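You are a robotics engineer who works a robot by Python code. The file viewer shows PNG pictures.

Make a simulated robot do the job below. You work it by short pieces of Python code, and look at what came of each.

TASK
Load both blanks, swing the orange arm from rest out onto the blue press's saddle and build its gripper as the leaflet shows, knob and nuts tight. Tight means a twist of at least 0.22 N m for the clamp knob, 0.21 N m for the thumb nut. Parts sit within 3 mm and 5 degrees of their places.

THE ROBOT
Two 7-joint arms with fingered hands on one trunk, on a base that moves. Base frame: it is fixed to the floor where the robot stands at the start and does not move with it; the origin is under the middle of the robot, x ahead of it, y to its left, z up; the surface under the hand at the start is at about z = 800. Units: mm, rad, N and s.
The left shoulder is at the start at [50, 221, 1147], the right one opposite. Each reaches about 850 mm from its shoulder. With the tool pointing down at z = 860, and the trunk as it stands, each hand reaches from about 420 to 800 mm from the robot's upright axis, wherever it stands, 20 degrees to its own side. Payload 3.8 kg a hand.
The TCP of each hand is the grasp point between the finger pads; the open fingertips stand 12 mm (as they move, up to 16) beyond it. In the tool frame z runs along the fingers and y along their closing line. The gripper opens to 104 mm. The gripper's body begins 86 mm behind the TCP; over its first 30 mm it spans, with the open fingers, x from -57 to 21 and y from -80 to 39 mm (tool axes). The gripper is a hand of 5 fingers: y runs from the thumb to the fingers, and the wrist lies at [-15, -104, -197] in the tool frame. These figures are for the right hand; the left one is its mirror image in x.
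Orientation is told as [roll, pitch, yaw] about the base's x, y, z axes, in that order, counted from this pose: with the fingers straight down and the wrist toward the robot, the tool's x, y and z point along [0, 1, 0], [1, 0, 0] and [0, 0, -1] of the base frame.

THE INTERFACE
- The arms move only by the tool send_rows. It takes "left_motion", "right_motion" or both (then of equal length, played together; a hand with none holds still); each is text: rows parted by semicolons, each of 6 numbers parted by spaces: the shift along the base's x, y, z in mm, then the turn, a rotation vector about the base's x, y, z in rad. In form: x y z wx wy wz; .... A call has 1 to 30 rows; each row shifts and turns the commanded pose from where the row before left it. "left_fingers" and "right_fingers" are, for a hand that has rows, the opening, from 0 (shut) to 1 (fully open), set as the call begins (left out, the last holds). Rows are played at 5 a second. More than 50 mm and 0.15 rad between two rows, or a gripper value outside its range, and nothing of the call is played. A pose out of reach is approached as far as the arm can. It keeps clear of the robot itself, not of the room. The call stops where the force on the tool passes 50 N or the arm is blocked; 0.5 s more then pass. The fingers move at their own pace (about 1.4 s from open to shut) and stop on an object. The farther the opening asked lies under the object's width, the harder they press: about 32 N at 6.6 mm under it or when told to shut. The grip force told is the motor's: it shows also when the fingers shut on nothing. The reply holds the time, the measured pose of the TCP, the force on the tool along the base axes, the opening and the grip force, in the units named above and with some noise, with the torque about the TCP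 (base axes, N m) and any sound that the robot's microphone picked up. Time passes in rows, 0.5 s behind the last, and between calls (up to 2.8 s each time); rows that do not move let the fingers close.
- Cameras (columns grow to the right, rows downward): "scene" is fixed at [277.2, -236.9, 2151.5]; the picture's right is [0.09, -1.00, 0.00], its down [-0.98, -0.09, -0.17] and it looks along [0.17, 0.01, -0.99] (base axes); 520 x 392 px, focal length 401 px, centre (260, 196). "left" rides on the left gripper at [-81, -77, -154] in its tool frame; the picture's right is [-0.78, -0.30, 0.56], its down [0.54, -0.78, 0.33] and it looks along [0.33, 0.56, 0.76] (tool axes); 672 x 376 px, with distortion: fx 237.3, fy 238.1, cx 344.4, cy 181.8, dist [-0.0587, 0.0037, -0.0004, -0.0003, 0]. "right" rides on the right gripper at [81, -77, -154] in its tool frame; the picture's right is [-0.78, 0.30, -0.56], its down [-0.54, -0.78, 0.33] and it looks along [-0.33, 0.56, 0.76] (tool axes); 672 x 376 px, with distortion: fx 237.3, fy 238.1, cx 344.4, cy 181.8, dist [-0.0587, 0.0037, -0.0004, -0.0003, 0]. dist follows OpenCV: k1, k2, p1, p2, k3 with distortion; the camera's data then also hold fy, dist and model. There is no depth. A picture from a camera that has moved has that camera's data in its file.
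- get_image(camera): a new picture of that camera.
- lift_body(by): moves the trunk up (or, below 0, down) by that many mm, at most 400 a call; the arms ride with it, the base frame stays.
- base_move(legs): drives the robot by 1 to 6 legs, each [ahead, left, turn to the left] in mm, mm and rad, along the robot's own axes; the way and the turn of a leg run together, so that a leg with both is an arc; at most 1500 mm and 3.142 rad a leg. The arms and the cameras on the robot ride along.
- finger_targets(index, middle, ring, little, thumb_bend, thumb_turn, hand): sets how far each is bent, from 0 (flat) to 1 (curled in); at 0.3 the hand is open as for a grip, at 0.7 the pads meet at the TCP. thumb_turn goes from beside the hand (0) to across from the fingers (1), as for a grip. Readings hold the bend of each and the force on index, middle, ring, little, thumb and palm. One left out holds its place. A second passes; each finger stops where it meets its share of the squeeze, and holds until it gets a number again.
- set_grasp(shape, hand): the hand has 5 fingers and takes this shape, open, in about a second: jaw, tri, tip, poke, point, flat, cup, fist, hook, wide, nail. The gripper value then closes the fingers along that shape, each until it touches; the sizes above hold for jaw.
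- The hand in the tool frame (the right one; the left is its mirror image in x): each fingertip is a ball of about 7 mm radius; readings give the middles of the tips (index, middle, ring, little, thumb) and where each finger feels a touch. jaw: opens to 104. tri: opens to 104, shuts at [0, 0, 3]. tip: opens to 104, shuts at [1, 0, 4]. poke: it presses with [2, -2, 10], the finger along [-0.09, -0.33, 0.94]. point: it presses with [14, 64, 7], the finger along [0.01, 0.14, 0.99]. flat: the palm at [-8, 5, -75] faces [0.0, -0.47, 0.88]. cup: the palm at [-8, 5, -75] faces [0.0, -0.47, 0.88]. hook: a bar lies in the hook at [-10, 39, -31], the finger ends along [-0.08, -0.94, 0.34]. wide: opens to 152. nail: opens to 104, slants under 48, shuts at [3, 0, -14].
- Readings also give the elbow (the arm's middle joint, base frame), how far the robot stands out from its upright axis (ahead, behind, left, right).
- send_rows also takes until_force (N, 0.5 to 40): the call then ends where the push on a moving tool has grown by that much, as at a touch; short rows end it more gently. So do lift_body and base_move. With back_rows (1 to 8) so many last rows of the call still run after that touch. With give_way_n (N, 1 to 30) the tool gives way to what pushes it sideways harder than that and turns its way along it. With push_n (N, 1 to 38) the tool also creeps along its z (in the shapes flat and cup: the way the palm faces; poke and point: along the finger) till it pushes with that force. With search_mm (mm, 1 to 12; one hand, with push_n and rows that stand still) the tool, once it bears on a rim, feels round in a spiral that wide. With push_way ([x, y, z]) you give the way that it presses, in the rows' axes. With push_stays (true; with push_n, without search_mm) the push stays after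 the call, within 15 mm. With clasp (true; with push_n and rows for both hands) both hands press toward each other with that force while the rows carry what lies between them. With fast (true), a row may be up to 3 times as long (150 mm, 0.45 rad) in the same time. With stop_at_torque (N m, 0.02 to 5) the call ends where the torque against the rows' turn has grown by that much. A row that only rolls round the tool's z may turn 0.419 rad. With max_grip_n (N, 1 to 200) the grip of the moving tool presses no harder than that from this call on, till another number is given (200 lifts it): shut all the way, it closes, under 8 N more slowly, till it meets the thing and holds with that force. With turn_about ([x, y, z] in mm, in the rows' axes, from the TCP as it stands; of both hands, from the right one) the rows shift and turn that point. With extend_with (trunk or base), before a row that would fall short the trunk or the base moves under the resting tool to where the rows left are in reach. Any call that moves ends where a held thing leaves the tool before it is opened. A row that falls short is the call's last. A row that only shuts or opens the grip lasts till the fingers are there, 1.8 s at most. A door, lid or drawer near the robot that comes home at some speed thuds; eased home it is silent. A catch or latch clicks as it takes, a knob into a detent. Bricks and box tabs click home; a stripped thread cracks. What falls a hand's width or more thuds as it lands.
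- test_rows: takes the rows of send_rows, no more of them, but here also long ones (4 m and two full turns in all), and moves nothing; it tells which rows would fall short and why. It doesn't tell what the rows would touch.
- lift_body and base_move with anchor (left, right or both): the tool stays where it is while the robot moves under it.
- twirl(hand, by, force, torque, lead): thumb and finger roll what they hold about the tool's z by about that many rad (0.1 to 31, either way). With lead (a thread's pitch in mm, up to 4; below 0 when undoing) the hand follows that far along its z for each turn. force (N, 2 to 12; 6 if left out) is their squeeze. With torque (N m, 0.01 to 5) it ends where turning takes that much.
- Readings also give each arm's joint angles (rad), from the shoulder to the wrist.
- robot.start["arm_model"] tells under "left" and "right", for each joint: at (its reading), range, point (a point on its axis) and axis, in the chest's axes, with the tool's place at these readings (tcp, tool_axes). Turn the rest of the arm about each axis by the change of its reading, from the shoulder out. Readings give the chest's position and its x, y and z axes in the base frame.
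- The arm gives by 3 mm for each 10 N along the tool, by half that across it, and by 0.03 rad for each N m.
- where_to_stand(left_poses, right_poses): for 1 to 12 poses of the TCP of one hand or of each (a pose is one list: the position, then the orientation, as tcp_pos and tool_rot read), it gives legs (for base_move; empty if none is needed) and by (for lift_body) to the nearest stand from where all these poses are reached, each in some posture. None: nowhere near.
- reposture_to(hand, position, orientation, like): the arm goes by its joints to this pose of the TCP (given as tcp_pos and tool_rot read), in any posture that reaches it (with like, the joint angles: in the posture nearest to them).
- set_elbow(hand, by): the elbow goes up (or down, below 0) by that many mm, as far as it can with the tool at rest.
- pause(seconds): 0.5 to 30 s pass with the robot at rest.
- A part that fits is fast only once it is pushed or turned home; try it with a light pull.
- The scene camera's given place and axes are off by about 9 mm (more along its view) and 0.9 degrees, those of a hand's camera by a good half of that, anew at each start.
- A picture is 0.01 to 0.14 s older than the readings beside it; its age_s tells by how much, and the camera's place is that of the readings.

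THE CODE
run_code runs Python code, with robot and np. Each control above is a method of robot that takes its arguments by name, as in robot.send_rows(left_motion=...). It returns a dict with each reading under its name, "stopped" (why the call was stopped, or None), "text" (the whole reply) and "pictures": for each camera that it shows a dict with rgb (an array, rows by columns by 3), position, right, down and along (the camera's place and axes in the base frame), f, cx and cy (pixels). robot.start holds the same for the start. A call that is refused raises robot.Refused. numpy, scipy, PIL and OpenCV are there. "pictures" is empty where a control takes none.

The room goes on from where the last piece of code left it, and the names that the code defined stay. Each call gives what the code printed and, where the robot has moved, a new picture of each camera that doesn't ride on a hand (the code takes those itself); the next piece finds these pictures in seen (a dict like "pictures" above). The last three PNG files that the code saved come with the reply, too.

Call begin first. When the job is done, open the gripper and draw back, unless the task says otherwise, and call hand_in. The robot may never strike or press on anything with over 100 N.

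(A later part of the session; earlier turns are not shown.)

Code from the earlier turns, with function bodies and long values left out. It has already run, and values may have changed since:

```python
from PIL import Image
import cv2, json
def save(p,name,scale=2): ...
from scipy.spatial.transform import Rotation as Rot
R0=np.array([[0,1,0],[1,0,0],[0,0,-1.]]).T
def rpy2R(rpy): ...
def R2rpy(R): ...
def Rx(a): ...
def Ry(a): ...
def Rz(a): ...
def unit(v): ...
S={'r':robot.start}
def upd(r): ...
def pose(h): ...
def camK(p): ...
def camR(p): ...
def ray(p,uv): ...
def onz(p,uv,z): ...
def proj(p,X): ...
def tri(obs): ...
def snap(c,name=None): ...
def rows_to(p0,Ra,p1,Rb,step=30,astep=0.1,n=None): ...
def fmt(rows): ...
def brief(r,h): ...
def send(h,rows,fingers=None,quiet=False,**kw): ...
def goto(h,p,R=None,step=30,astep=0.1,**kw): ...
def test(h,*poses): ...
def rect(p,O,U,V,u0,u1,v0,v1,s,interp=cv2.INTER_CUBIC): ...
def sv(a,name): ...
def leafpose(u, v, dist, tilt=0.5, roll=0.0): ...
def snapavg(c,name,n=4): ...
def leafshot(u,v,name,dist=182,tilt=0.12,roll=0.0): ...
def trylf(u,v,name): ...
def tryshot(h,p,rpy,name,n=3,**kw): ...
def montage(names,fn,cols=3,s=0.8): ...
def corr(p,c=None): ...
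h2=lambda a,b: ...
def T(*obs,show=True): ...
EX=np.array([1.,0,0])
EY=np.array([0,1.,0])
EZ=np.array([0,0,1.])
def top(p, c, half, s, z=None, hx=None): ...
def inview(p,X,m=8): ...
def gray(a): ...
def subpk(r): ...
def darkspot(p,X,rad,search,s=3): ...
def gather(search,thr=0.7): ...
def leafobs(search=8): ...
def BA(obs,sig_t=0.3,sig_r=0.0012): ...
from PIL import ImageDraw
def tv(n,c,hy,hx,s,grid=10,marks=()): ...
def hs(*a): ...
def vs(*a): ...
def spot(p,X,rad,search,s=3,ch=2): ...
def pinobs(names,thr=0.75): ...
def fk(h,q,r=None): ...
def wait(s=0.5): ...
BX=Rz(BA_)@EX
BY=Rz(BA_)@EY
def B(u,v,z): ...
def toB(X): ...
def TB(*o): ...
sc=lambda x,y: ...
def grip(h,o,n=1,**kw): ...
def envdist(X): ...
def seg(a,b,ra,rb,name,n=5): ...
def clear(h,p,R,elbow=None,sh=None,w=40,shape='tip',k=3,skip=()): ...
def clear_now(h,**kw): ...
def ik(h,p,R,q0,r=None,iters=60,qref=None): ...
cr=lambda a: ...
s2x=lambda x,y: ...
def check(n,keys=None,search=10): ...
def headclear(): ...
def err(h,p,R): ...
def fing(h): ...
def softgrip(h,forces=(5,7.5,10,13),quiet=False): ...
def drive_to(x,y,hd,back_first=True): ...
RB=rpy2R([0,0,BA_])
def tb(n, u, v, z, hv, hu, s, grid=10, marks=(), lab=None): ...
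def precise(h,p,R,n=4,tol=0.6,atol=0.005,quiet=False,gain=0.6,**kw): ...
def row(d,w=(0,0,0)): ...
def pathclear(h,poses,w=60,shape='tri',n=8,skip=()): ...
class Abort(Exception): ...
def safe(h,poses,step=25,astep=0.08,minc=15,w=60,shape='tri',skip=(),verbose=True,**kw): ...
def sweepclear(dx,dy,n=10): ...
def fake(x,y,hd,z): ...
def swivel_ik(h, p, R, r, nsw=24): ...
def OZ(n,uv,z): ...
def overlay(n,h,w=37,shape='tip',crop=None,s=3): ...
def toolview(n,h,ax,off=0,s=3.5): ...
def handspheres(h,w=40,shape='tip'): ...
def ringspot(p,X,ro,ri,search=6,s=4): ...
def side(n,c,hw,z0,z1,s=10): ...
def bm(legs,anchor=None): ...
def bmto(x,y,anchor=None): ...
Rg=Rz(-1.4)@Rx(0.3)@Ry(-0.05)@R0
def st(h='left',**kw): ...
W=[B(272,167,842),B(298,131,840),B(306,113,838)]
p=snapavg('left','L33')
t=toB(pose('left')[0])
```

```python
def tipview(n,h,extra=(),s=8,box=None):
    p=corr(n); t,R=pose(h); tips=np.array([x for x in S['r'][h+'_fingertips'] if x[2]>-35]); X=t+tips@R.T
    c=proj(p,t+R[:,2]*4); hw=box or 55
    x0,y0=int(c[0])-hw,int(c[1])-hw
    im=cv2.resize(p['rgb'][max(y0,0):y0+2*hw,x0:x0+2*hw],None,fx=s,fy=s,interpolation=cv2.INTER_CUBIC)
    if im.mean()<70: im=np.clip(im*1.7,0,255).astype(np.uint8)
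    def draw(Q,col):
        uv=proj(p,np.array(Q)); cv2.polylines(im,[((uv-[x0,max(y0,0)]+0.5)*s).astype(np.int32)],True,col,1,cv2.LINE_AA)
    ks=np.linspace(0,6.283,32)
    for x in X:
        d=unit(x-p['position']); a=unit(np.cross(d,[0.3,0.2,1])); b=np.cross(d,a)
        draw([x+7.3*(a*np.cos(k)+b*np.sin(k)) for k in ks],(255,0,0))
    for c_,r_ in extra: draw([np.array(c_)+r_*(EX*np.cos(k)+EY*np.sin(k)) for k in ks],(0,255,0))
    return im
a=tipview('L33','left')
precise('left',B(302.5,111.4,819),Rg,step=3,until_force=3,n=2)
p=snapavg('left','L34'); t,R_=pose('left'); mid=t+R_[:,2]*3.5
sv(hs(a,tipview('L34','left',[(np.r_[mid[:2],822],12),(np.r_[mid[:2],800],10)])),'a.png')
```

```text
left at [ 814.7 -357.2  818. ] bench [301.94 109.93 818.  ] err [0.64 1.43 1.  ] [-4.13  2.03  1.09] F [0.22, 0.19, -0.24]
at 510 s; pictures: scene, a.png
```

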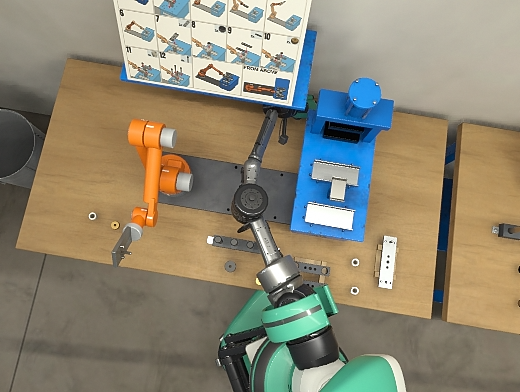

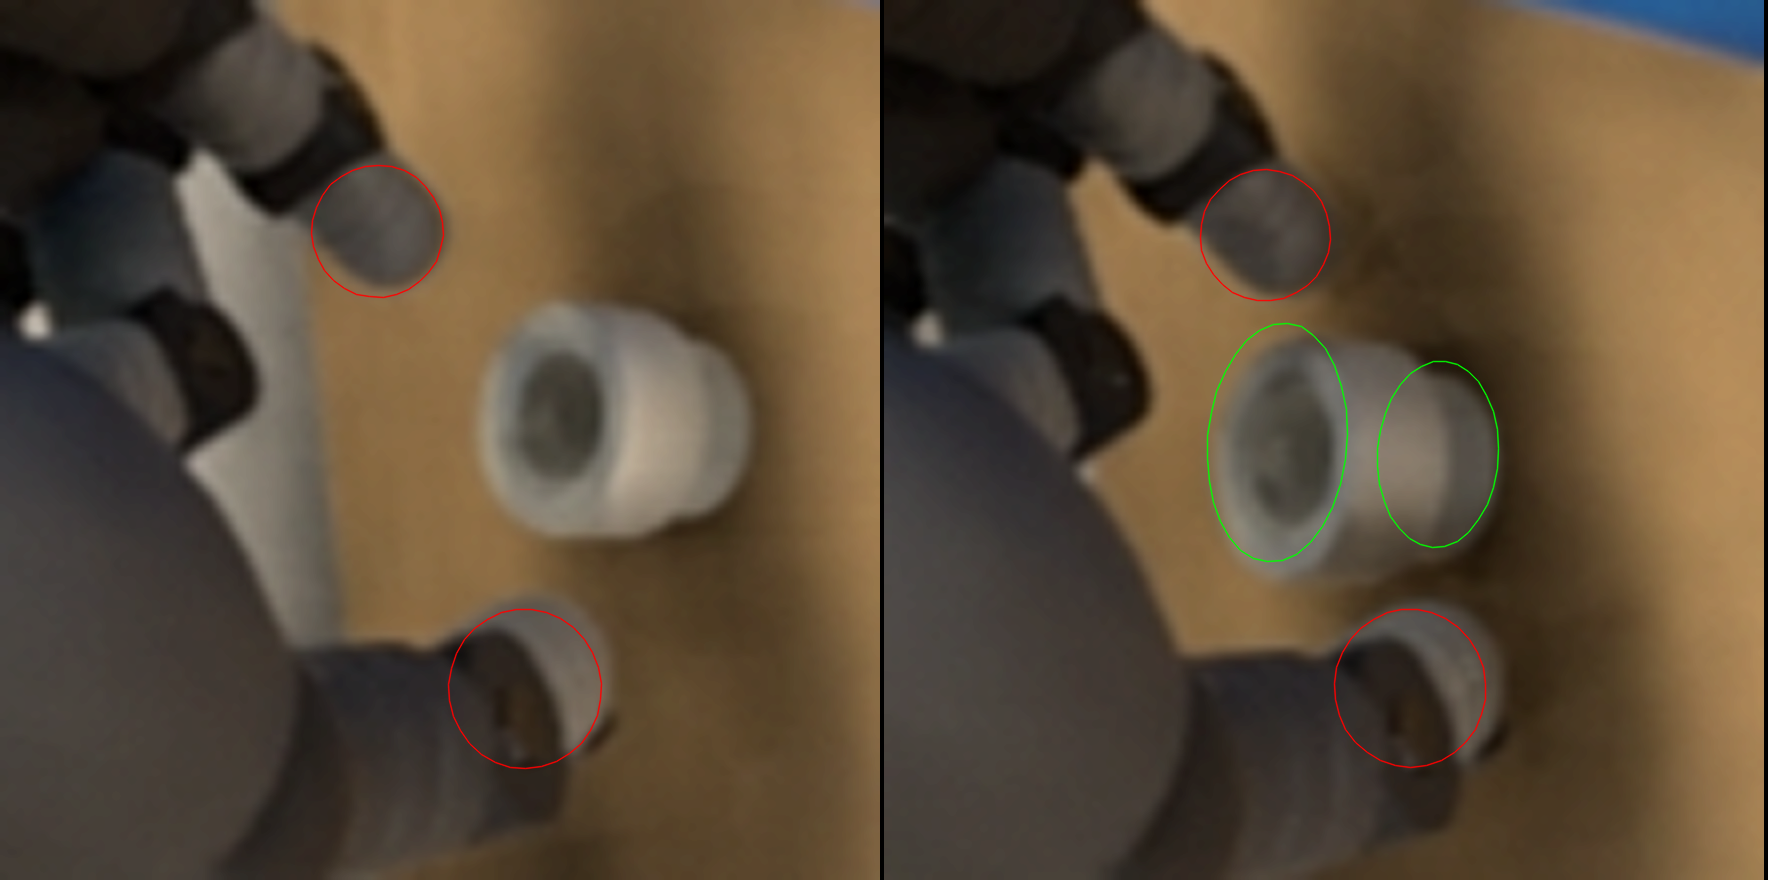

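```python
send('left',[row(BY*1.2)],quiet=True)
softgrip('left',(3,6))
r=send('left',[row([0,0,3])]*5,until_force=4); wait(); fing('left')
p=snapavg('left','L35'); a=tipview('L35','left')
if S['r']['left_grasp_force']>4 and 15<S['r']['left_width']<26:
    for w_ in [B(298,131,838),B(272,167,842),B(235,205,860)]:
        r=goto('left',w_,Rg,step=5,until_force=4,quiet=True); st(w=24,skip=('table',))
        if r['stopped']: break
wait(); fing('left'); p=snapavg('left','L36'); sv(hs(a,tipview('L36','left')),'a.png')
```

```text
left w 20.8 g 5.7 ff [5.0, 0.0, 0.1, 0.1, 4.9, 0.0] tips [[-1.4, 16.2, 3.9], [-0.1, -17.9, 2.7]] F [0.38, -0.04, 0.11] M [-0.03, -0.02, 0.0] left_touch=[[0.2, 12.0, 4.1], None, None, None, [0.2, -13.4, 2.8]]
t=514.1 left pos [814.1, -355.9, 833.6] rot [0.301, -0.047, -1.417] F [0.3, -1.2, -1.4] M [0.05, 0.04, 0.0] w 20.8 g 6.1 stop: None left_touch=[[0.2, 11.1, 4.6], None, None, None, [0.8, -13.0, 3.5]] left joints allow a turn about the tool's z of=[0.175, -0.524]
left w 20.8 g 5.5 ff [5.1, 0.0, 0.0, 0.0, 4.8, 0.1] tips [[-1.4, 16.2, 3.9], [-0.1, -17.9, 2.7]] F [-0.16, -0.03, 0.26] M [0.02, -0.01, 0.02] left_touch=[[-0.3, 11.3, 4.1], None, None, None, [1.4, -13.2, 2.6]]
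left [298.37 131.06 838.8 ] elbowB [ -94.25  247.69 1072.8 ] q [2.168, 1.801, -2.084, 0.878, 2.232, -0.993, -1.548] [(17, 'body', 'palm'), (18, 'leg1', 'knuckle'), (28, 'bed', 'palm')] chest z 1112.3
left [271.59 168.12 842.8 ] elbowB [-119.42  278.13 1068.6 ] q [2.114, 1.948, -1.941, 0.998, 2.142, -1.044, -1.546] [(16, 'leg1', 'knuckle'), (32, 'body', 'finger'), (42, 'bed', 'knuckle')] chest z 1112.3
left [236.17 202.35 859.9 ] elbowB [-159.44  310.48 1066.2 ] q [2.056, 2.115, -1.805, 1.161, 2.059, -1.103, -1.511] [(51, 'leg1', 'knuckle'), (58, 'bed', 'finger'), (62, 'body', 'finger')] chest z 1116.2
left w 20.8 g 6.7 ff [5.0, 0.0, 0.0, 0.1, 5.0, 0.0] tips [[-1.2, 17.6, 4.7], [-1.6, -17.3, 3.6]] F [-0.12, 0.2, -0.3] M [-0.02, -0.01, 0.0] left_touch=[[0.2, 12.0, 4.0], None, None, None, [0.1, -12.3, 2.6]]
at 522 s; pictures: scene, a.png
```

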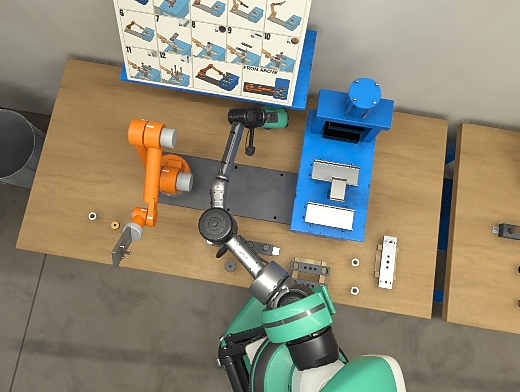

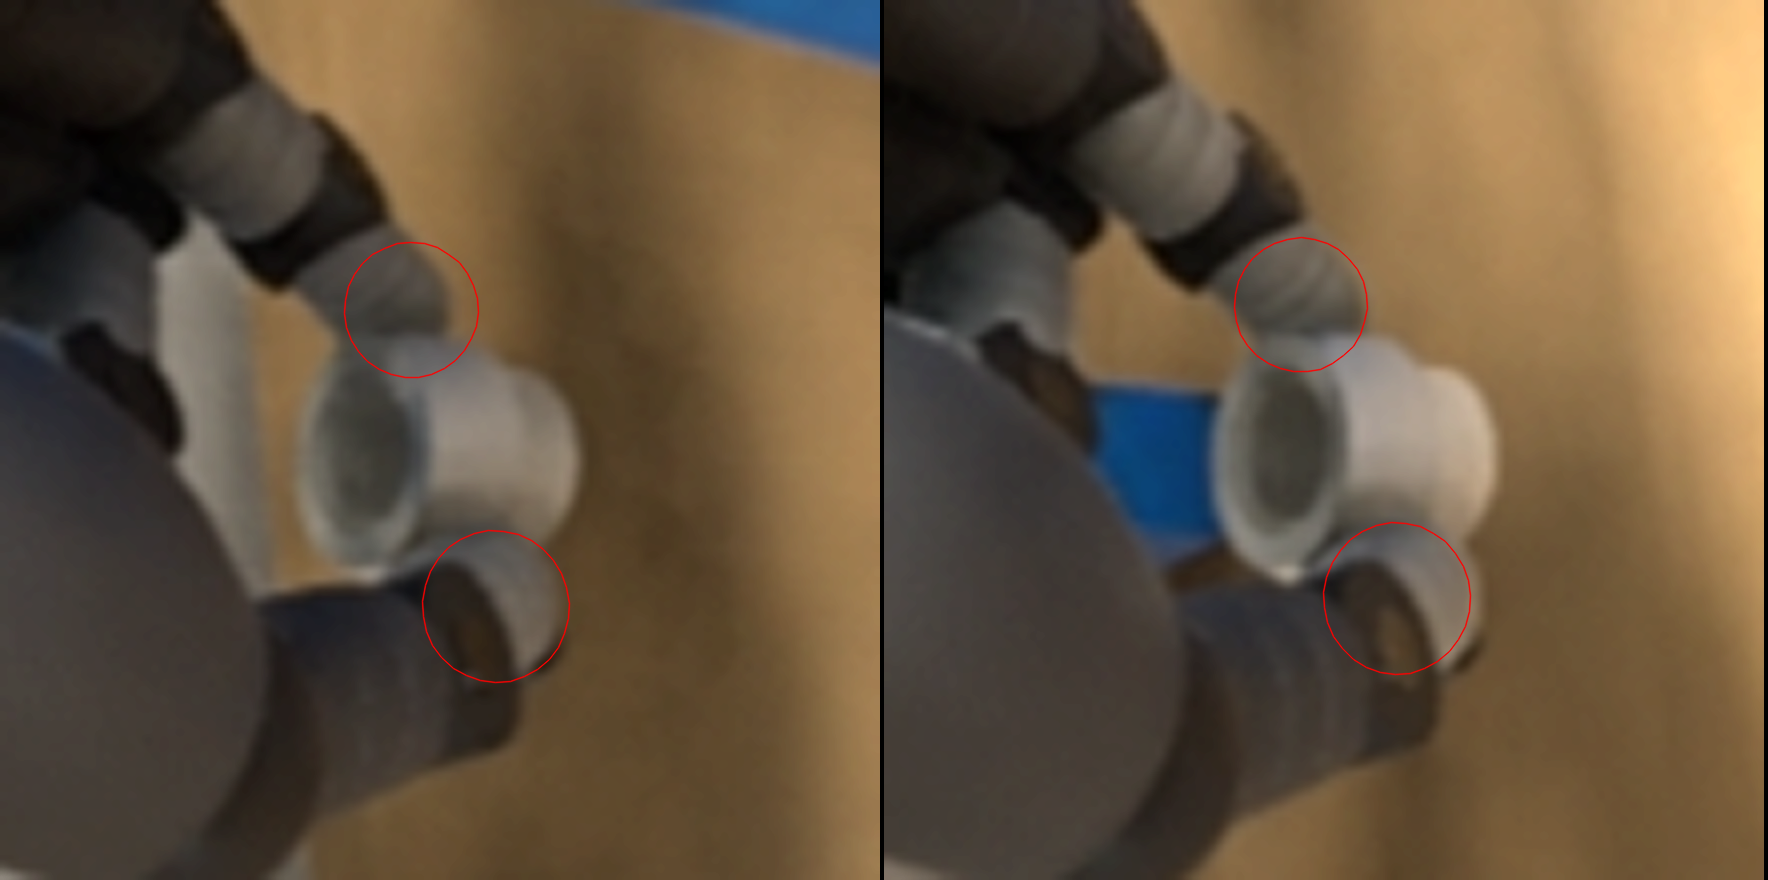

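```python
safe('left',[(B(170,205,890),Rg)],shape='tip',w=24,verbose=False,step=15); st(w=24)
for i in range(4):
    r=upd(robot.lift_body(by=50,anchor='left')); st(w=24)
    if clear_now('left',k=1,w=24)[0][0]<35: raise Abort('close')
r=bmto(-50,-470,'left'); st(w=24)
```

```text
left [169.99 205.08 890.8 ] elbowB [-230.03  344.91 1068.2 ] q [1.963, 2.365, -1.662, 1.532, 1.993, -1.107, -1.368] [(54, 'bed', 'finger'), (61, 'shelf', 'wrist'), (62, 'o_wr', 'elbow')] chest z 1115.9
left [168.83 204.41 889.7 ] elbowB [-222.23  351.79 1096.5 ] q [2.012, 2.337, -1.826, 1.492, 1.946, -1.025, -1.407] [(53, 'bed', 'finger'), (54, 'o_wr', 'elbow'), (62, 'shelf', 'wrist')] chest z 1165.6
left [169.11 204.63 889.4 ] elbowB [-221.33  353.54 1124.9 ] q [2.073, 2.309, -1.99, 1.424, 1.925, -0.948, -1.464] [(54, 'bed', 'finger'), (56, 'o_wr', 'elbow'), (62, 'shelf', 'wrist')] chest z 1216.1
left [169.45 205.75 889.5 ] elbowB [-214.94  348.82 1157.7 ] q [2.173, 2.286, -2.168, 1.318, 1.925, -0.88, -1.55] [(55, 'bed', 'finger'), (62, 'shelf', 'wrist'), (66, 'body', 'finger')] chest z 1267.9
left [169.09 205.03 888.8 ] elbowB [-209.14  335.74 1190.9 ] q [2.311, 2.276, -2.344, 1.18, 1.943, -0.834, -1.662] [(54, 'bed', 'finger'), (63, 'shelf', 'wrist'), (65, 'body', 'finger')] chest z 1319.0
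base [-43.0, -472.8, -1.095] stop None | L [ 689.3 -254.1  889.8] [316.4, -176.8, 1190.1] [(53, 'bed', 'finger'), (61, 'shelf', 'wrist')] | R [ -70.2 -853.2 1340.2] [(579, 'table2', 'finger')] [(328, 'bed'), (334, 'table')]
left [170.58 205.32 889.8 ] elbowB [-206.29  260.08 1190.1 ] q [2.344, 2.276, -2.26, 0.955, 2.0, -0.997, -1.864] [(54, 'bed', 'finger'), (61, 'shelf', 'wrist'), (65, 'body', 'finger')] chest z 1320.5
at 531 s; pictures: scene
```

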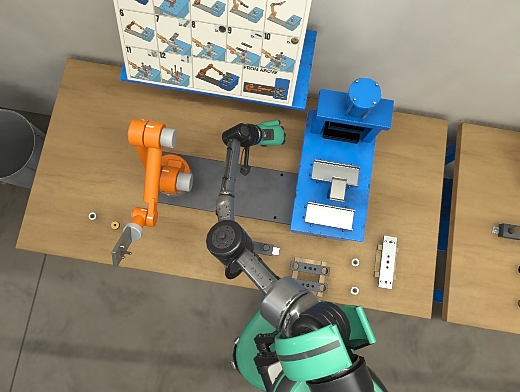

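```python
Rtilt=Rz(1.4)@Rg
safe('left',[(B(60,205,930),Rg),(B(10,205,1020),Rz(-1.2)@Rtilt)],shape='tip',w=24,verbose=False,step=20); st(w=24)
bm([[0,0,0.5]],'left'); st(w=24)
safe('left',[(B(-10,230,1020),Rz(-0.6)@Rtilt)],shape='tip',w=24,verbose=False,step=20); st(w=24)
bm([[0,0,-0.06-S['r']['robot x, y, heading'][2]]],'left'); st(w=24)
safe('left',[(B(-100,270,1000),Rz(-0.1)@Rtilt)],shape='tip',w=24,verbose=False,step=20); st(w=24)
print(sweepclear(-130,0)); fing('left')
```

```text
Traceback (most recent call last):
  File "code77", line 3, in <module>
    safe('left',[(B(60,205,930),Rg),(B(10,205,1020),Rz(-1.2)@Rtilt)],shape='tip',w=24,verbose=False,step=20); st(w=24)
    ~~~~^^^^^^^^^^^^^^^^^^^^^^^^^^^^^^^^^^^^^^^^^^^^^^^^^^^^^^^^^^^^^^^^^^^^^^^^^^^^^^^^^^^^^^^^^^^^^^^^^^^^
  File "code51", line 9, in safe
    if 'every row' not in t: raise Abort(t)
                             ^^^^^^^^^^^^^^
Abort: left hand would fall short: row 2 (row 2: joint 2, 5 at its end (1 is at the shoulder); short by 29.0 mm and 0.052 rad; another posture of the arm reaches the last pose; with extend_with the robot looks for a place from which the rows are in reach)
at 531 s; pictures: scene
```

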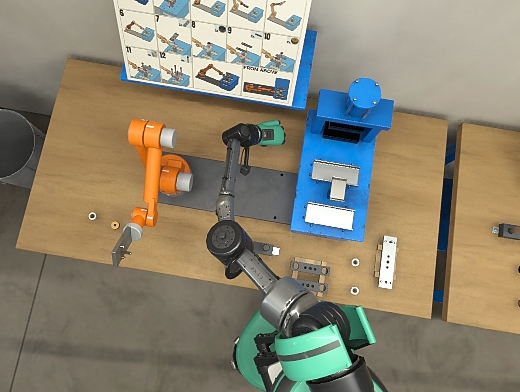

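```python
safe('left',[(B(70,205,930),Rg)],shape='tip',w=24,verbose=False,step=20); st(w=24)
bm([[0,0,0.3]],'left'); st(w=24)
safe('left',[(B(10,205,1020),Rz(-1.0)@Rtilt)],shape='tip',w=24,verbose=False,step=20); st(w=24)
bm([[0,0,0.3]],'left'); st(w=24)
```

```text
left [ 69.09 205.42 930.7 ] elbowB [-302.8  327.2 1242.8] q [1.871, 2.543, -2.108, 1.545, 2.1, -0.819, -1.733] [(50, 'bed', 'finger'), (65, 'body', 'finger'), (84, 'o_el', 'wrist')] chest z 1323.1
base [-46.3, -468.9, -0.798] stop None | L [ 588.3 -249.8  929.4] [232.0, -67.9, 1243.6] [(45, 'bed', 'finger'), (59, 'o_pl', 'elbow')] | R [  42.9 -843.4 1339.8] [(548, 'table2', 'finger')] [(336, 'bed'), (336, 'rack')]
left [ 69.5  203.54 929.4 ] elbowB [-297.08  363.71 1243.6 ] q [2.059, 2.115, -2.354, 1.524, 2.061, -0.731, -1.6] [(49, 'bed', 'finger'), (59, 'o_pl', 'elbow'), (64, 'body', 'finger')] chest z 1322.2
left [  10.32  206.49 1020.9 ] elbowB [-376.97  392.67 1325.2 ] q [1.531, 2.356, -1.906, 2.084, 1.571, -0.487, -0.674] [(100, 'bed', 'finger'), (102, 'body', 'finger'), (102, 'o_pl', 'elbow')] chest z 1322.2
base [-43.8, -471.5, -0.502] stop None | L [ 528.4 -242.4 1020.7] [164.1, -3.5, 1313.0] [(74, 'o_pl', 'elbow'), (96, 'bed', 'finger')] | R [ 149.9 -799.3 1340.5] [(501, 'bed', 'finger')] [(338, 'rack'), (342, 'table')]
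left [   9.26  207.33 1020.7 ] elbowB [-368.73  423.92 1313.  ] q [1.543, 1.836, -1.866, 1.97, 1.445, -0.515, -0.449] [(74, 'o_pl', 'elbow'), (100, 'bed', 'finger'), (103, 'body', 'finger')] chest z 1319.6
at 541 s; pictures: scene
```

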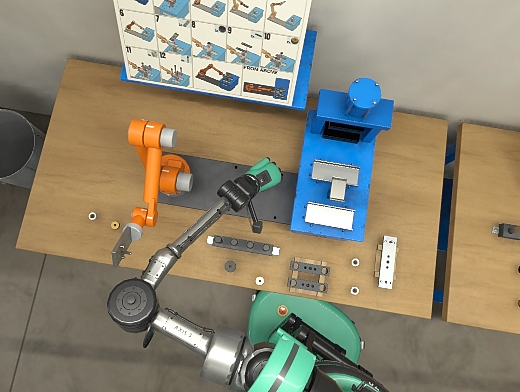

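```python
safe('left',[(B(10,225,1020),Rz(-0.4)@Rtilt)],shape='tip',w=24,verbose=False,step=20); st(w=24)
bm([[0,0,-0.06-S['r']['robot x, y, heading'][2]]],'left'); st(w=24)
print(sweepclear(-190,0),sweepclear(-190,160))
drive_to(-235,-320,-0.06); st(w=24)
Rp=Rz(-0.15)@Rtilt
safe('left',[(B(-255,405,980),Rp),(B(-255,405,835),Rp)],shape='tip',w=24,step=15); fing('left')
r=send('left',[row([0,0,-1])]*22,until_force=2); wait(); fing('left')
p=snapavg('left','L37'); t,R_=pose('left'); mid=t+R_[:,2]*3.5
sv(tipview('L37','left',[(np.r_[mid[:2],822],12),(np.r_[mid[:2],800],10)]),'a.png')
```

```text
left [  10.05  224.31 1019.8 ] elbowB [-356.29  420.26 1308.4 ] q [1.585, 1.799, -1.92, 2.101, 0.684, -0.819, 0.695] [(68, 'o_pl', 'elbow'), (121, 'shelf', 'knuckle'), (124, 'bed', 'finger')] chest z 1319.6
base [-45.8, -474.6, -0.063] stop None | L [ 530.1 -225.5 1019.6] [166.9, -22.1, 1317.3] [(85, 'o_pl', 'elbow'), (121, 'shelf', 'knuckle')] | R [ 272.6 -683.4 1340.6] [(379, 'saddle', 'finger')] [(355, 'rack'), (357, 'table')]
left [   9.95  224.3  1019.6 ] elbowB [-364.82  405.52 1317.3 ] q [1.606, 1.037, -1.918, 1.747, 0.826, -0.768, 0.663] [(85, 'o_pl', 'elbow'), (121, 'shelf', 'knuckle'), (124, 'bed', 'finger')] chest z 1320.6
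{'left': (85, 'o_pl', 'elbow'), 'right': (369, 'saddle', 'finger')} {'left': (51, 'o_wr', 'knuckle'), 'right': (369, 'saddle', 'finger')}
base [-235.1, -315.8, -0.056] stop None
left [-189.72  369.17 1020.5 ] elbowB [-567.44  546.3  1313.5 ] q [1.606, 1.037, -1.918, 1.747, 0.826, -0.768, 0.663] [(54, 'o_wr', 'knuckle'), (71, 'o_pl', 'fore'), (77, 'o_fore', 'knuckle')] chest z 1320.4
left [276.4 -29.8 978.5] elbow [-60.7, 155.7, 1299.3] [(50, 'o_wr', 'knuckle'), (64, 'o_pl', 'knuckle')]
left [277.2 -27.9 834.9] elbow [-23.2, 114.2, 1239.4] [(26, 'rack', 'finger'), (51, 'table', 'finger')]
left w 21.4 g 6.2 ff [5.1, 0.1, 0.0, 0.0, 4.9, 0.0] tips [[0.1, 16.1, 3.9], [-1.6, -17.8, 2.2]] F [-0.9, -0.7, -1.0] M [0.0, 0.0, 0.0] left_touch=[[0.3, 12.0, 4.1], None, None, None, [-0.3, -12.5, 3.7]]
t=560.2 left pos [276.3, -28.1, 817.3] rot [0.304, -0.046, -0.167] F [-1.3, 0.0, 1.7] M [0.0, -0.01, 0.04] w 21.4 g 5.9 stop: stopped in row 21 (left hand): the force on the tool changed by as much as was asked; the commanded pose now lies on the row's line, as far along as the tool got left_touch=[[-0.4, 12.0, 3.6], None, None, None, [1.5, -11.7, 2.9]] left joints allow a turn about the tool's z of=[0.698, -2.269] stopped in row 21 (left hand)=the force on the tool changed by as much as was asked; the commanded pose now lies on the row's line, as far along as the tool got
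left w 21.4 g 6.1 ff [5.4, 0.0, 0.0, 0.0, 5.4, 0.0] tips [[0.1, 16.1, 3.9], [0.2, -18.5, 2.5]] F [-0.34, -0.15, 1.27] M [0.01, 0.04, -0.01] left_touch=[[0.6, 12.2, 4.8], None, None, None, [0.4, -12.4, 2.6]]
at 561 s; pictures: scene, a.png
```

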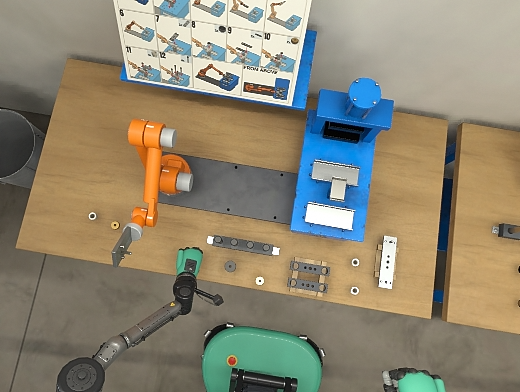

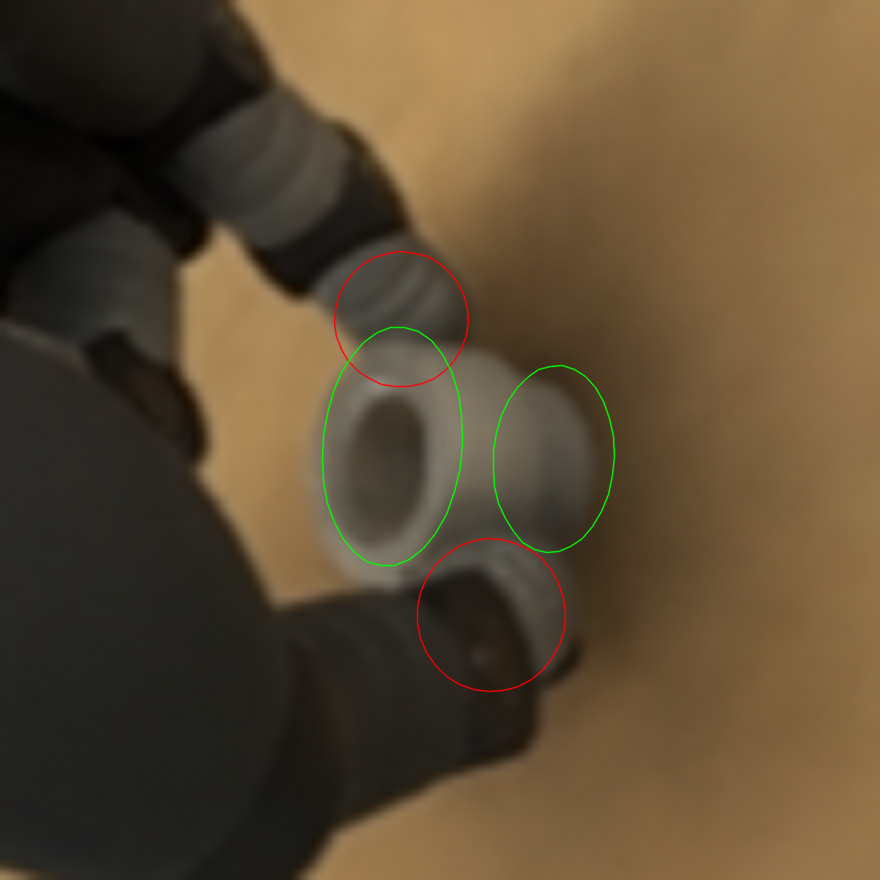

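```python
grip('left',0.25); grip('left',0.38); wait()
p0,R_=pose('left'); goto('left',p0+[0,0,30],R_,step=6,quiet=True,until_force=3); wait()
p=snapavg('left','L38'); a=tipview('L38','left')
safe('left',[(B(-290,400,950),R_),(B(-330,330,1100),RB)],shape='tip',w=40); wait()
upd(robot.set_grasp(shape='fist',hand='right'))
Rl=Rx(1.0)@rpy2R([0,0,1.2])
sv(a,'a.png')
```

```text
left [239.5 -29.1 950.5] elbow [-74.6, 163.8, 1285.5] [(74, 'rack', 'finger'), (87, 'o_wr', 'knuckle')]
left [ 197.3 -101.8 1101.2] elbow [-108.0, 177.5, 1324.3] [(100, 'o_pl', 'knuckle'), (145, 'o_wr', 'knuckle')]
at 570 s; pictures: scene, a.png
```

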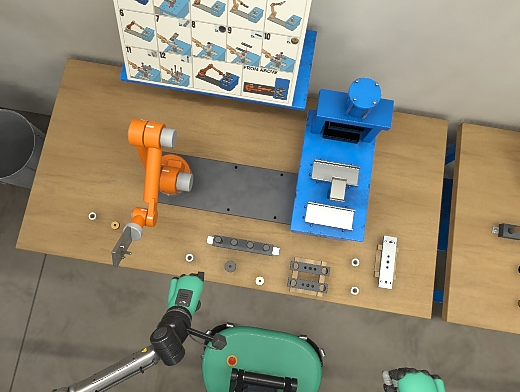

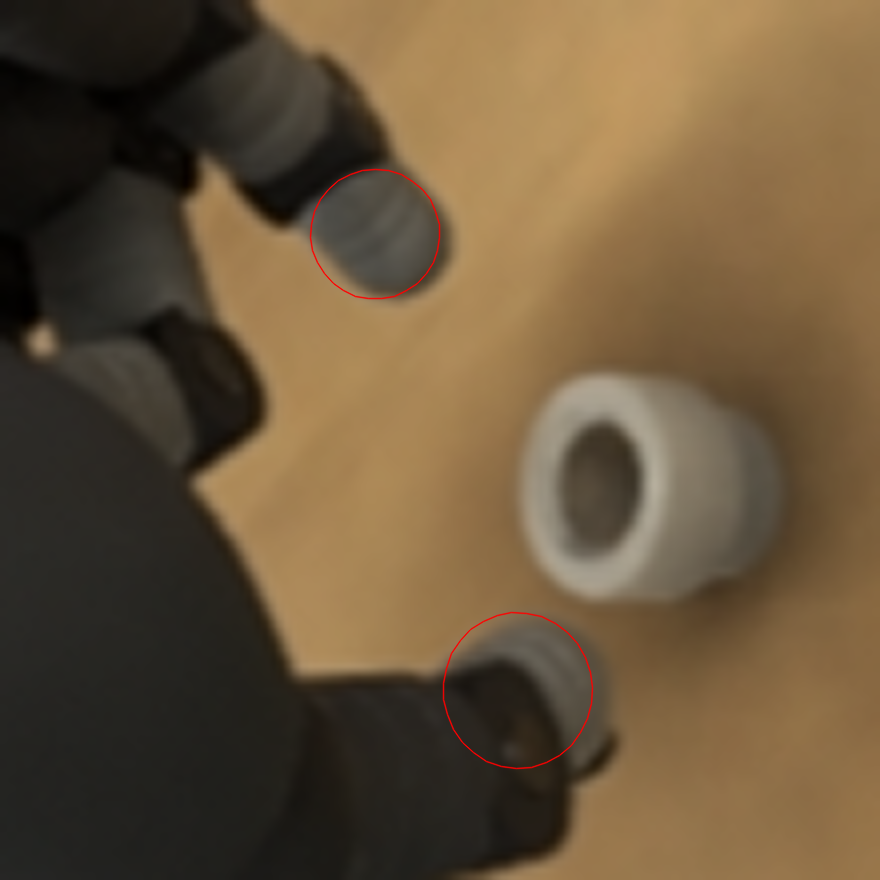

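```python
def lookat(h,cam,target,roll=0.0,off=(0.55,0.0)):
    # orientation so that target appears in the free part of the picture
    sx=-1 if h=='left' else 1
    al=np.array([-0.33*sx,0.56,0.76]); rt=np.array([-0.78,0.30*sx,-0.56*sx]); dn=np.array([-0.54*sx,-0.78,0.33])
    d=unit(al-sx*off[0]*rt+off[1]*dn)
    v=unit(np.array(target,float)-cam)
    Rb=Rz(roll)@R0; a=Rb@d
    ax=np.cross(a,v); ang=np.arctan2(np.linalg.norm(ax),a@v)
    R=Rot.from_rotvec(unit(ax)*ang).as_matrix()@Rb
    return np.array(cam)-R@np.array([81*sx,-77,-154.]),R
tg=B(-215,510,1140)
for cam,roll in [(B(-400,330,1330),0.3),(B(-420,400,1350),0.0)]:
    pp,R_=lookat('left',cam,tg,roll); print(toB(pp),R2rpy(R_),clear('left',pp,R_)); test('left',(pp,R_))
for cam,roll in [(B(-250,220,1250),0.8),(B(-250,220,1250),1.3)]:
    pp,R_=lookat('right',cam,tg,roll); print(toB(pp),R2rpy(R_),clear('right',pp,R_)); test('right',(pp,R_))
```

```text
[-344.3   502.36 1271.74] [ 0.36 -0.55  0.39] [(62, 'o_pl', 'finger'), (220, 'o_wr', 'finger'), (228, 'o_fore', 'finger')]
every row is in reach
left fingertips at the last pose, as now bent (base frame): [[216.0, 82.0, 1282.0], [170.0, 52.0, 1310.0], [157.0, 60.0, 1320.0], [148.0, 65.0, 1327.0], [172.0, 65.0, 1255.0]]
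[-322.57  546.71 1277.97] [ 0.35 -0.44  0.1 ] [(64, 'o_pl', 'finger'), (209, 'o_wr', 'finger'), (221, 'o_fore', 'finger')]
every row is in reach
left fingertips at the last pose, as now bent (base frame): [[243.0, 118.0, 1286.0], [194.0, 104.0, 1319.0], [184.0, 115.0, 1330.0], [179.0, 123.0, 1338.0], [194.0, 114.0, 1264.0]]
[-140.67  350.58 1165.13] [ 0.57 -0.69  0.73] [(125, 'o_fore', 'finger'), (129, 'o_wr', 'finger'), (134, 'o_el', 'finger')]
every row is in reach
right fingertips at the last pose, as now bent (base frame): [[377.0, -133.0, 1203.0], [389.0, -140.0, 1194.0], [400.0, -152.0, 1190.0], [409.0, -160.0, 1187.0], [382.0, -87.0, 1197.0]]
[-135.01  363.14 1200.06] [ 0.11 -0.84  1.19] [(135, 'o_el', 'knuckle'), (136, 'o_fore', 'finger'), (143, 'o_pl', 'finger')]
right hand would fall short: row 1 (row 1: the arm is stretched; short by 13.0 mm and 0.035 rad; the last pose is in reach with the trunk moved by -100.0 mm; with extend_with the robot looks for a place from which the rows are in reach)
right fingertips at the last pose, as now bent (base frame): [[377.0, -121.0, 1236.0], [392.0, -126.0, 1232.0], [404.0, -137.0, 1233.0], [415.0, -143.0, 1235.0], [377.0, -74.0, 1228.0]]
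at 570 s; pictures: scene
```

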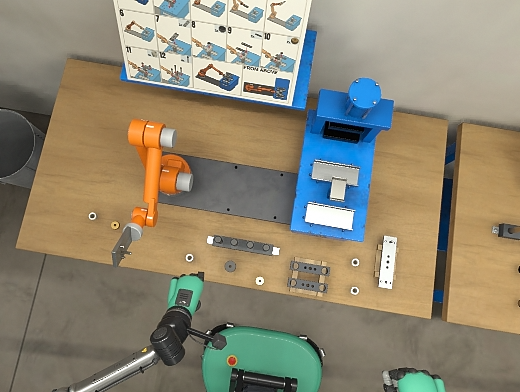

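```python
pp,R_=lookat('left',B(-400,370,1350),tg,0.2)
safe('left',[(B(-370,350,1300),RB),(pp,R_)],shape='tip',w=40); wait()
p=snapavg('left','L40'); save(p,'a.png')
safe('left',[(B(-380,640,1340),RB)],shape='tip',w=40); wait()
p=snapavg('left','L41'); save(p,'b.png')
pp,R_=lookat('right',B(-250,240,1250),tg,0.8)
safe('right',[(B(-220,100,1280),rpy2R([0.2,-0.3,0.6])),(pp,R_)],shape='fist'); wait()
p=snapavg('right','R40'); save(p,'c.png')
```

```text
left [ 156.6  -78.2 1299.8] elbow [-125.4, 181.8, 1355.3] [(152, 'o_pl', 'knuckle'), (270, 'o_wr', 'finger')]
left [ 211.5   99.9 1273.7] elbow [-198.0, 194.9, 1318.5] [(59, 'o_pl', 'finger'), (209, 'o_wr', 'finger')]
left [ 165.   213.2 1341. ] elbow [-190.7, 196.3, 1332.5] [(166, 'o_pl', 'finger'), (295, 'o_wr', 'finger')]
Traceback (most recent call last):
  File "code82", line 8, in <module>
    safe('right',[(B(-220,100,1280),rpy2R([0.2,-0.3,0.6])),(pp,R_)],shape='fist'); wait()
    ~~~~^^^^^^^^^^^^^^^^^^^^^^^^^^^^^^^^^^^^^^^^^^^^^^^^^^^^^^^^^^^^^^^^^^^^^^^^^
  File "code51", line 9, in safe
    if 'every row' not in t: raise Abort(t)
                             ^^^^^^^^^^^^^^
Abort: right hand would fall short: row 2 (row 2: joint 2 at its end (1 is at the shoulder); short by 8.0 mm and 0.017 rad; the last pose is in reach with the trunk moved by -50.0 mm; with extend_with the robot looks for a place from which the rows are in reach)
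at 578 s; pictures: scene, a.png, b.png
```

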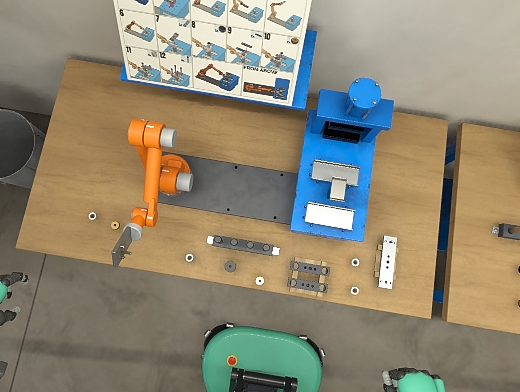

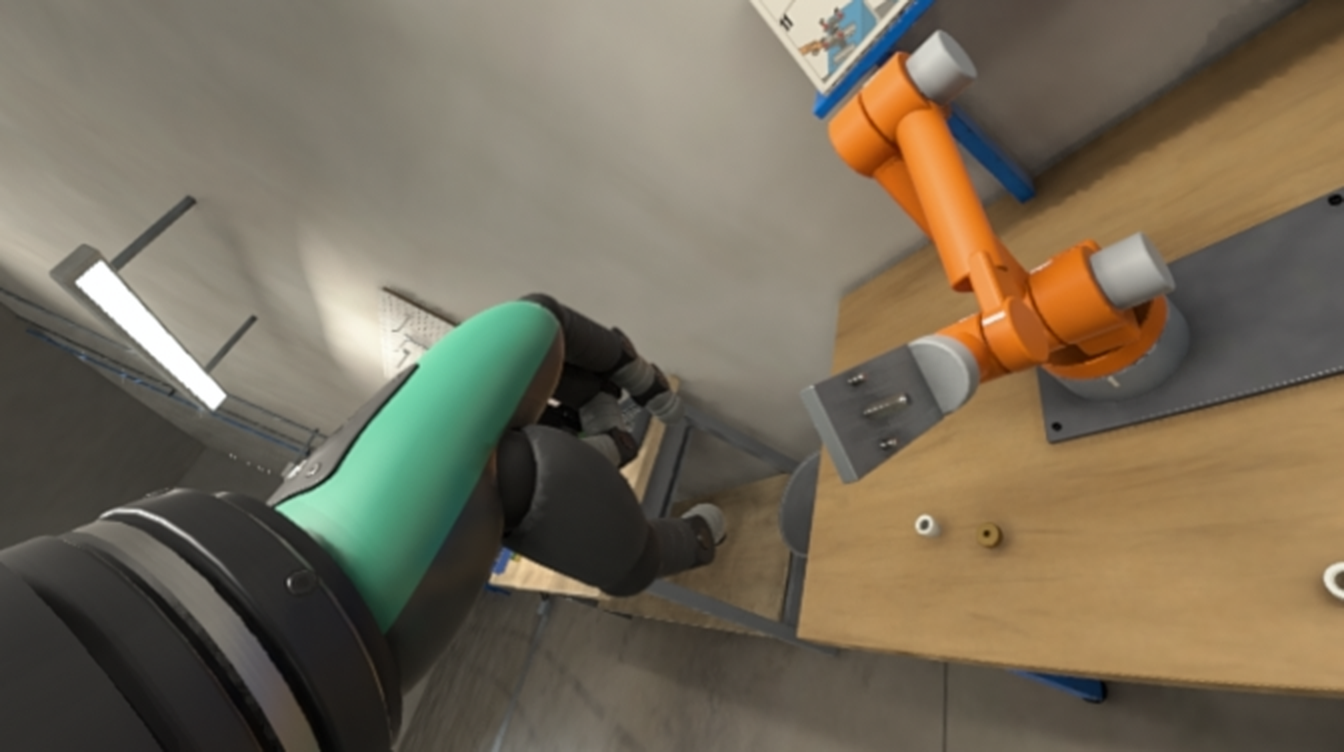

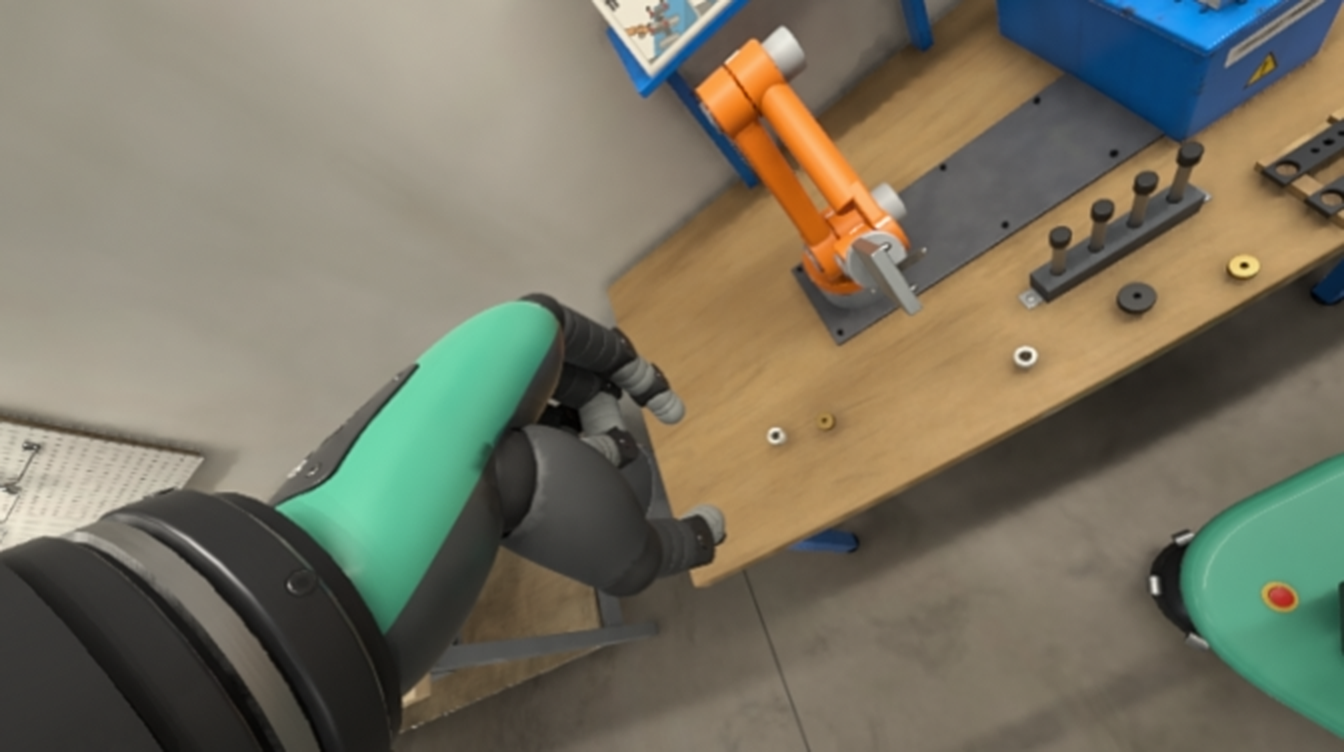

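```python
print('turret mark top,bottom'); TB(('L13',(940,63)),('L14',(0,0))) if False else None
m1=TB(('L13',(943,80)),('L15',(812,157)),('L16',(746,92)))
print('base mark'); m0=TB(('R26',(766,162)),('R27',(797,254)),('L40',(1114,382)))
print('plate corners (stud face) tip'); c1=TB(('L40',(815,386)),('L41',(869,243)),('Rbody',(440,201)));c2=TB(('L40',(860,479)),('L41',(921,305)),('Rbody',(396,210)))
print('back face'); TB(('L40',(800,391)),('L41',(856,250))); TB(('L40',(845,485)),('L41',(910,314)))
print('root'); TB(('L40',(907,344)),('Rbody',(461,275))); TB(('L40',(944,416)),('Rbody',(423,287)))
print('stud tip'); TB(('L40',(904,400)),('L41',(922,250)),('Rbody',(423,231)))
sv(vs(hs(*[tb(n,0,515,z,80,80,3.3) for n,z in (('L15',890),('R27',890),('L40',810))]),hs(*[tb(n,0,515,z,80,80,3.3) for n,z in (('L15',808),('R27',808),('L12',890))])),'a.png')
def sideB(n,v,u0,u1,z0,z1,s,grid=20):
    a=rect(corr(n),B(0,v,0),BX,EZ,u0,u1,z0,z1,s); im=Image.fromarray(a); dr=ImageDraw.Draw(im,'RGBA'); W,H=im.size
    for u in range(int(np.ceil(u0/grid)*grid),int(u1),grid): dr.line([((u-u0)*s,0),((u-u0)*s,H)],fill=(255,0,0,60)); dr.text(((u-u0)*s,0),str(u),fill=(255,255,0,255))
    for z in range(int(np.ceil(z0/grid)*grid),int(z1),grid): dr.line([(0,(z1-z)*s),(W,(z1-z)*s)],fill=(255,0,0,60)); dr.text((0,(z1-z)*s),str(z),fill=(255,255,0,255))
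    return np.array(im)
sv(hs(sideB('L40',510,-320,-120,1040,1250,4,10),sideB('RH1',510,-320,100,880,1260,2.2)),'b.png')
sv(sideB('L11',556,-220,100,880,1260,3),'c.png')
```

```text
turret mark top,bottom
   [541.3  126.05 871.25] bench [  0.01 575.9  871.25] 0.9
base mark
   [476.4   67.98 846.69] bench [-61.28 514.03 846.69] 0.9
plate corners (stud face) tip
   [ 272.73   83.81 1227.14] bench [-265.53  517.59 1227.14] 5.7
   [ 234.87   81.87 1192.56] bench [-303.22  513.39 1192.56] 3.1
back face
   [ 277.72   94.89 1220.98] bench [-261.23  528.95 1220.98] 2.8
   [ 234.99   91.57 1188.33] bench [-303.68  523.07 1188.33] 0.5
root
   [ 334.     74.6  1162.35] bench [-203.83  512.08 1162.35] 1.8
   [ 302.2    78.09 1125.8 ] bench [-235.78  513.66 1125.8 ] 1.3
stud tip
   [ 272.61   57.81 1188.92] bench [-264.09  491.63 1188.92] 2.4
at 578 s; pictures: a.png, b.png, c.png
```

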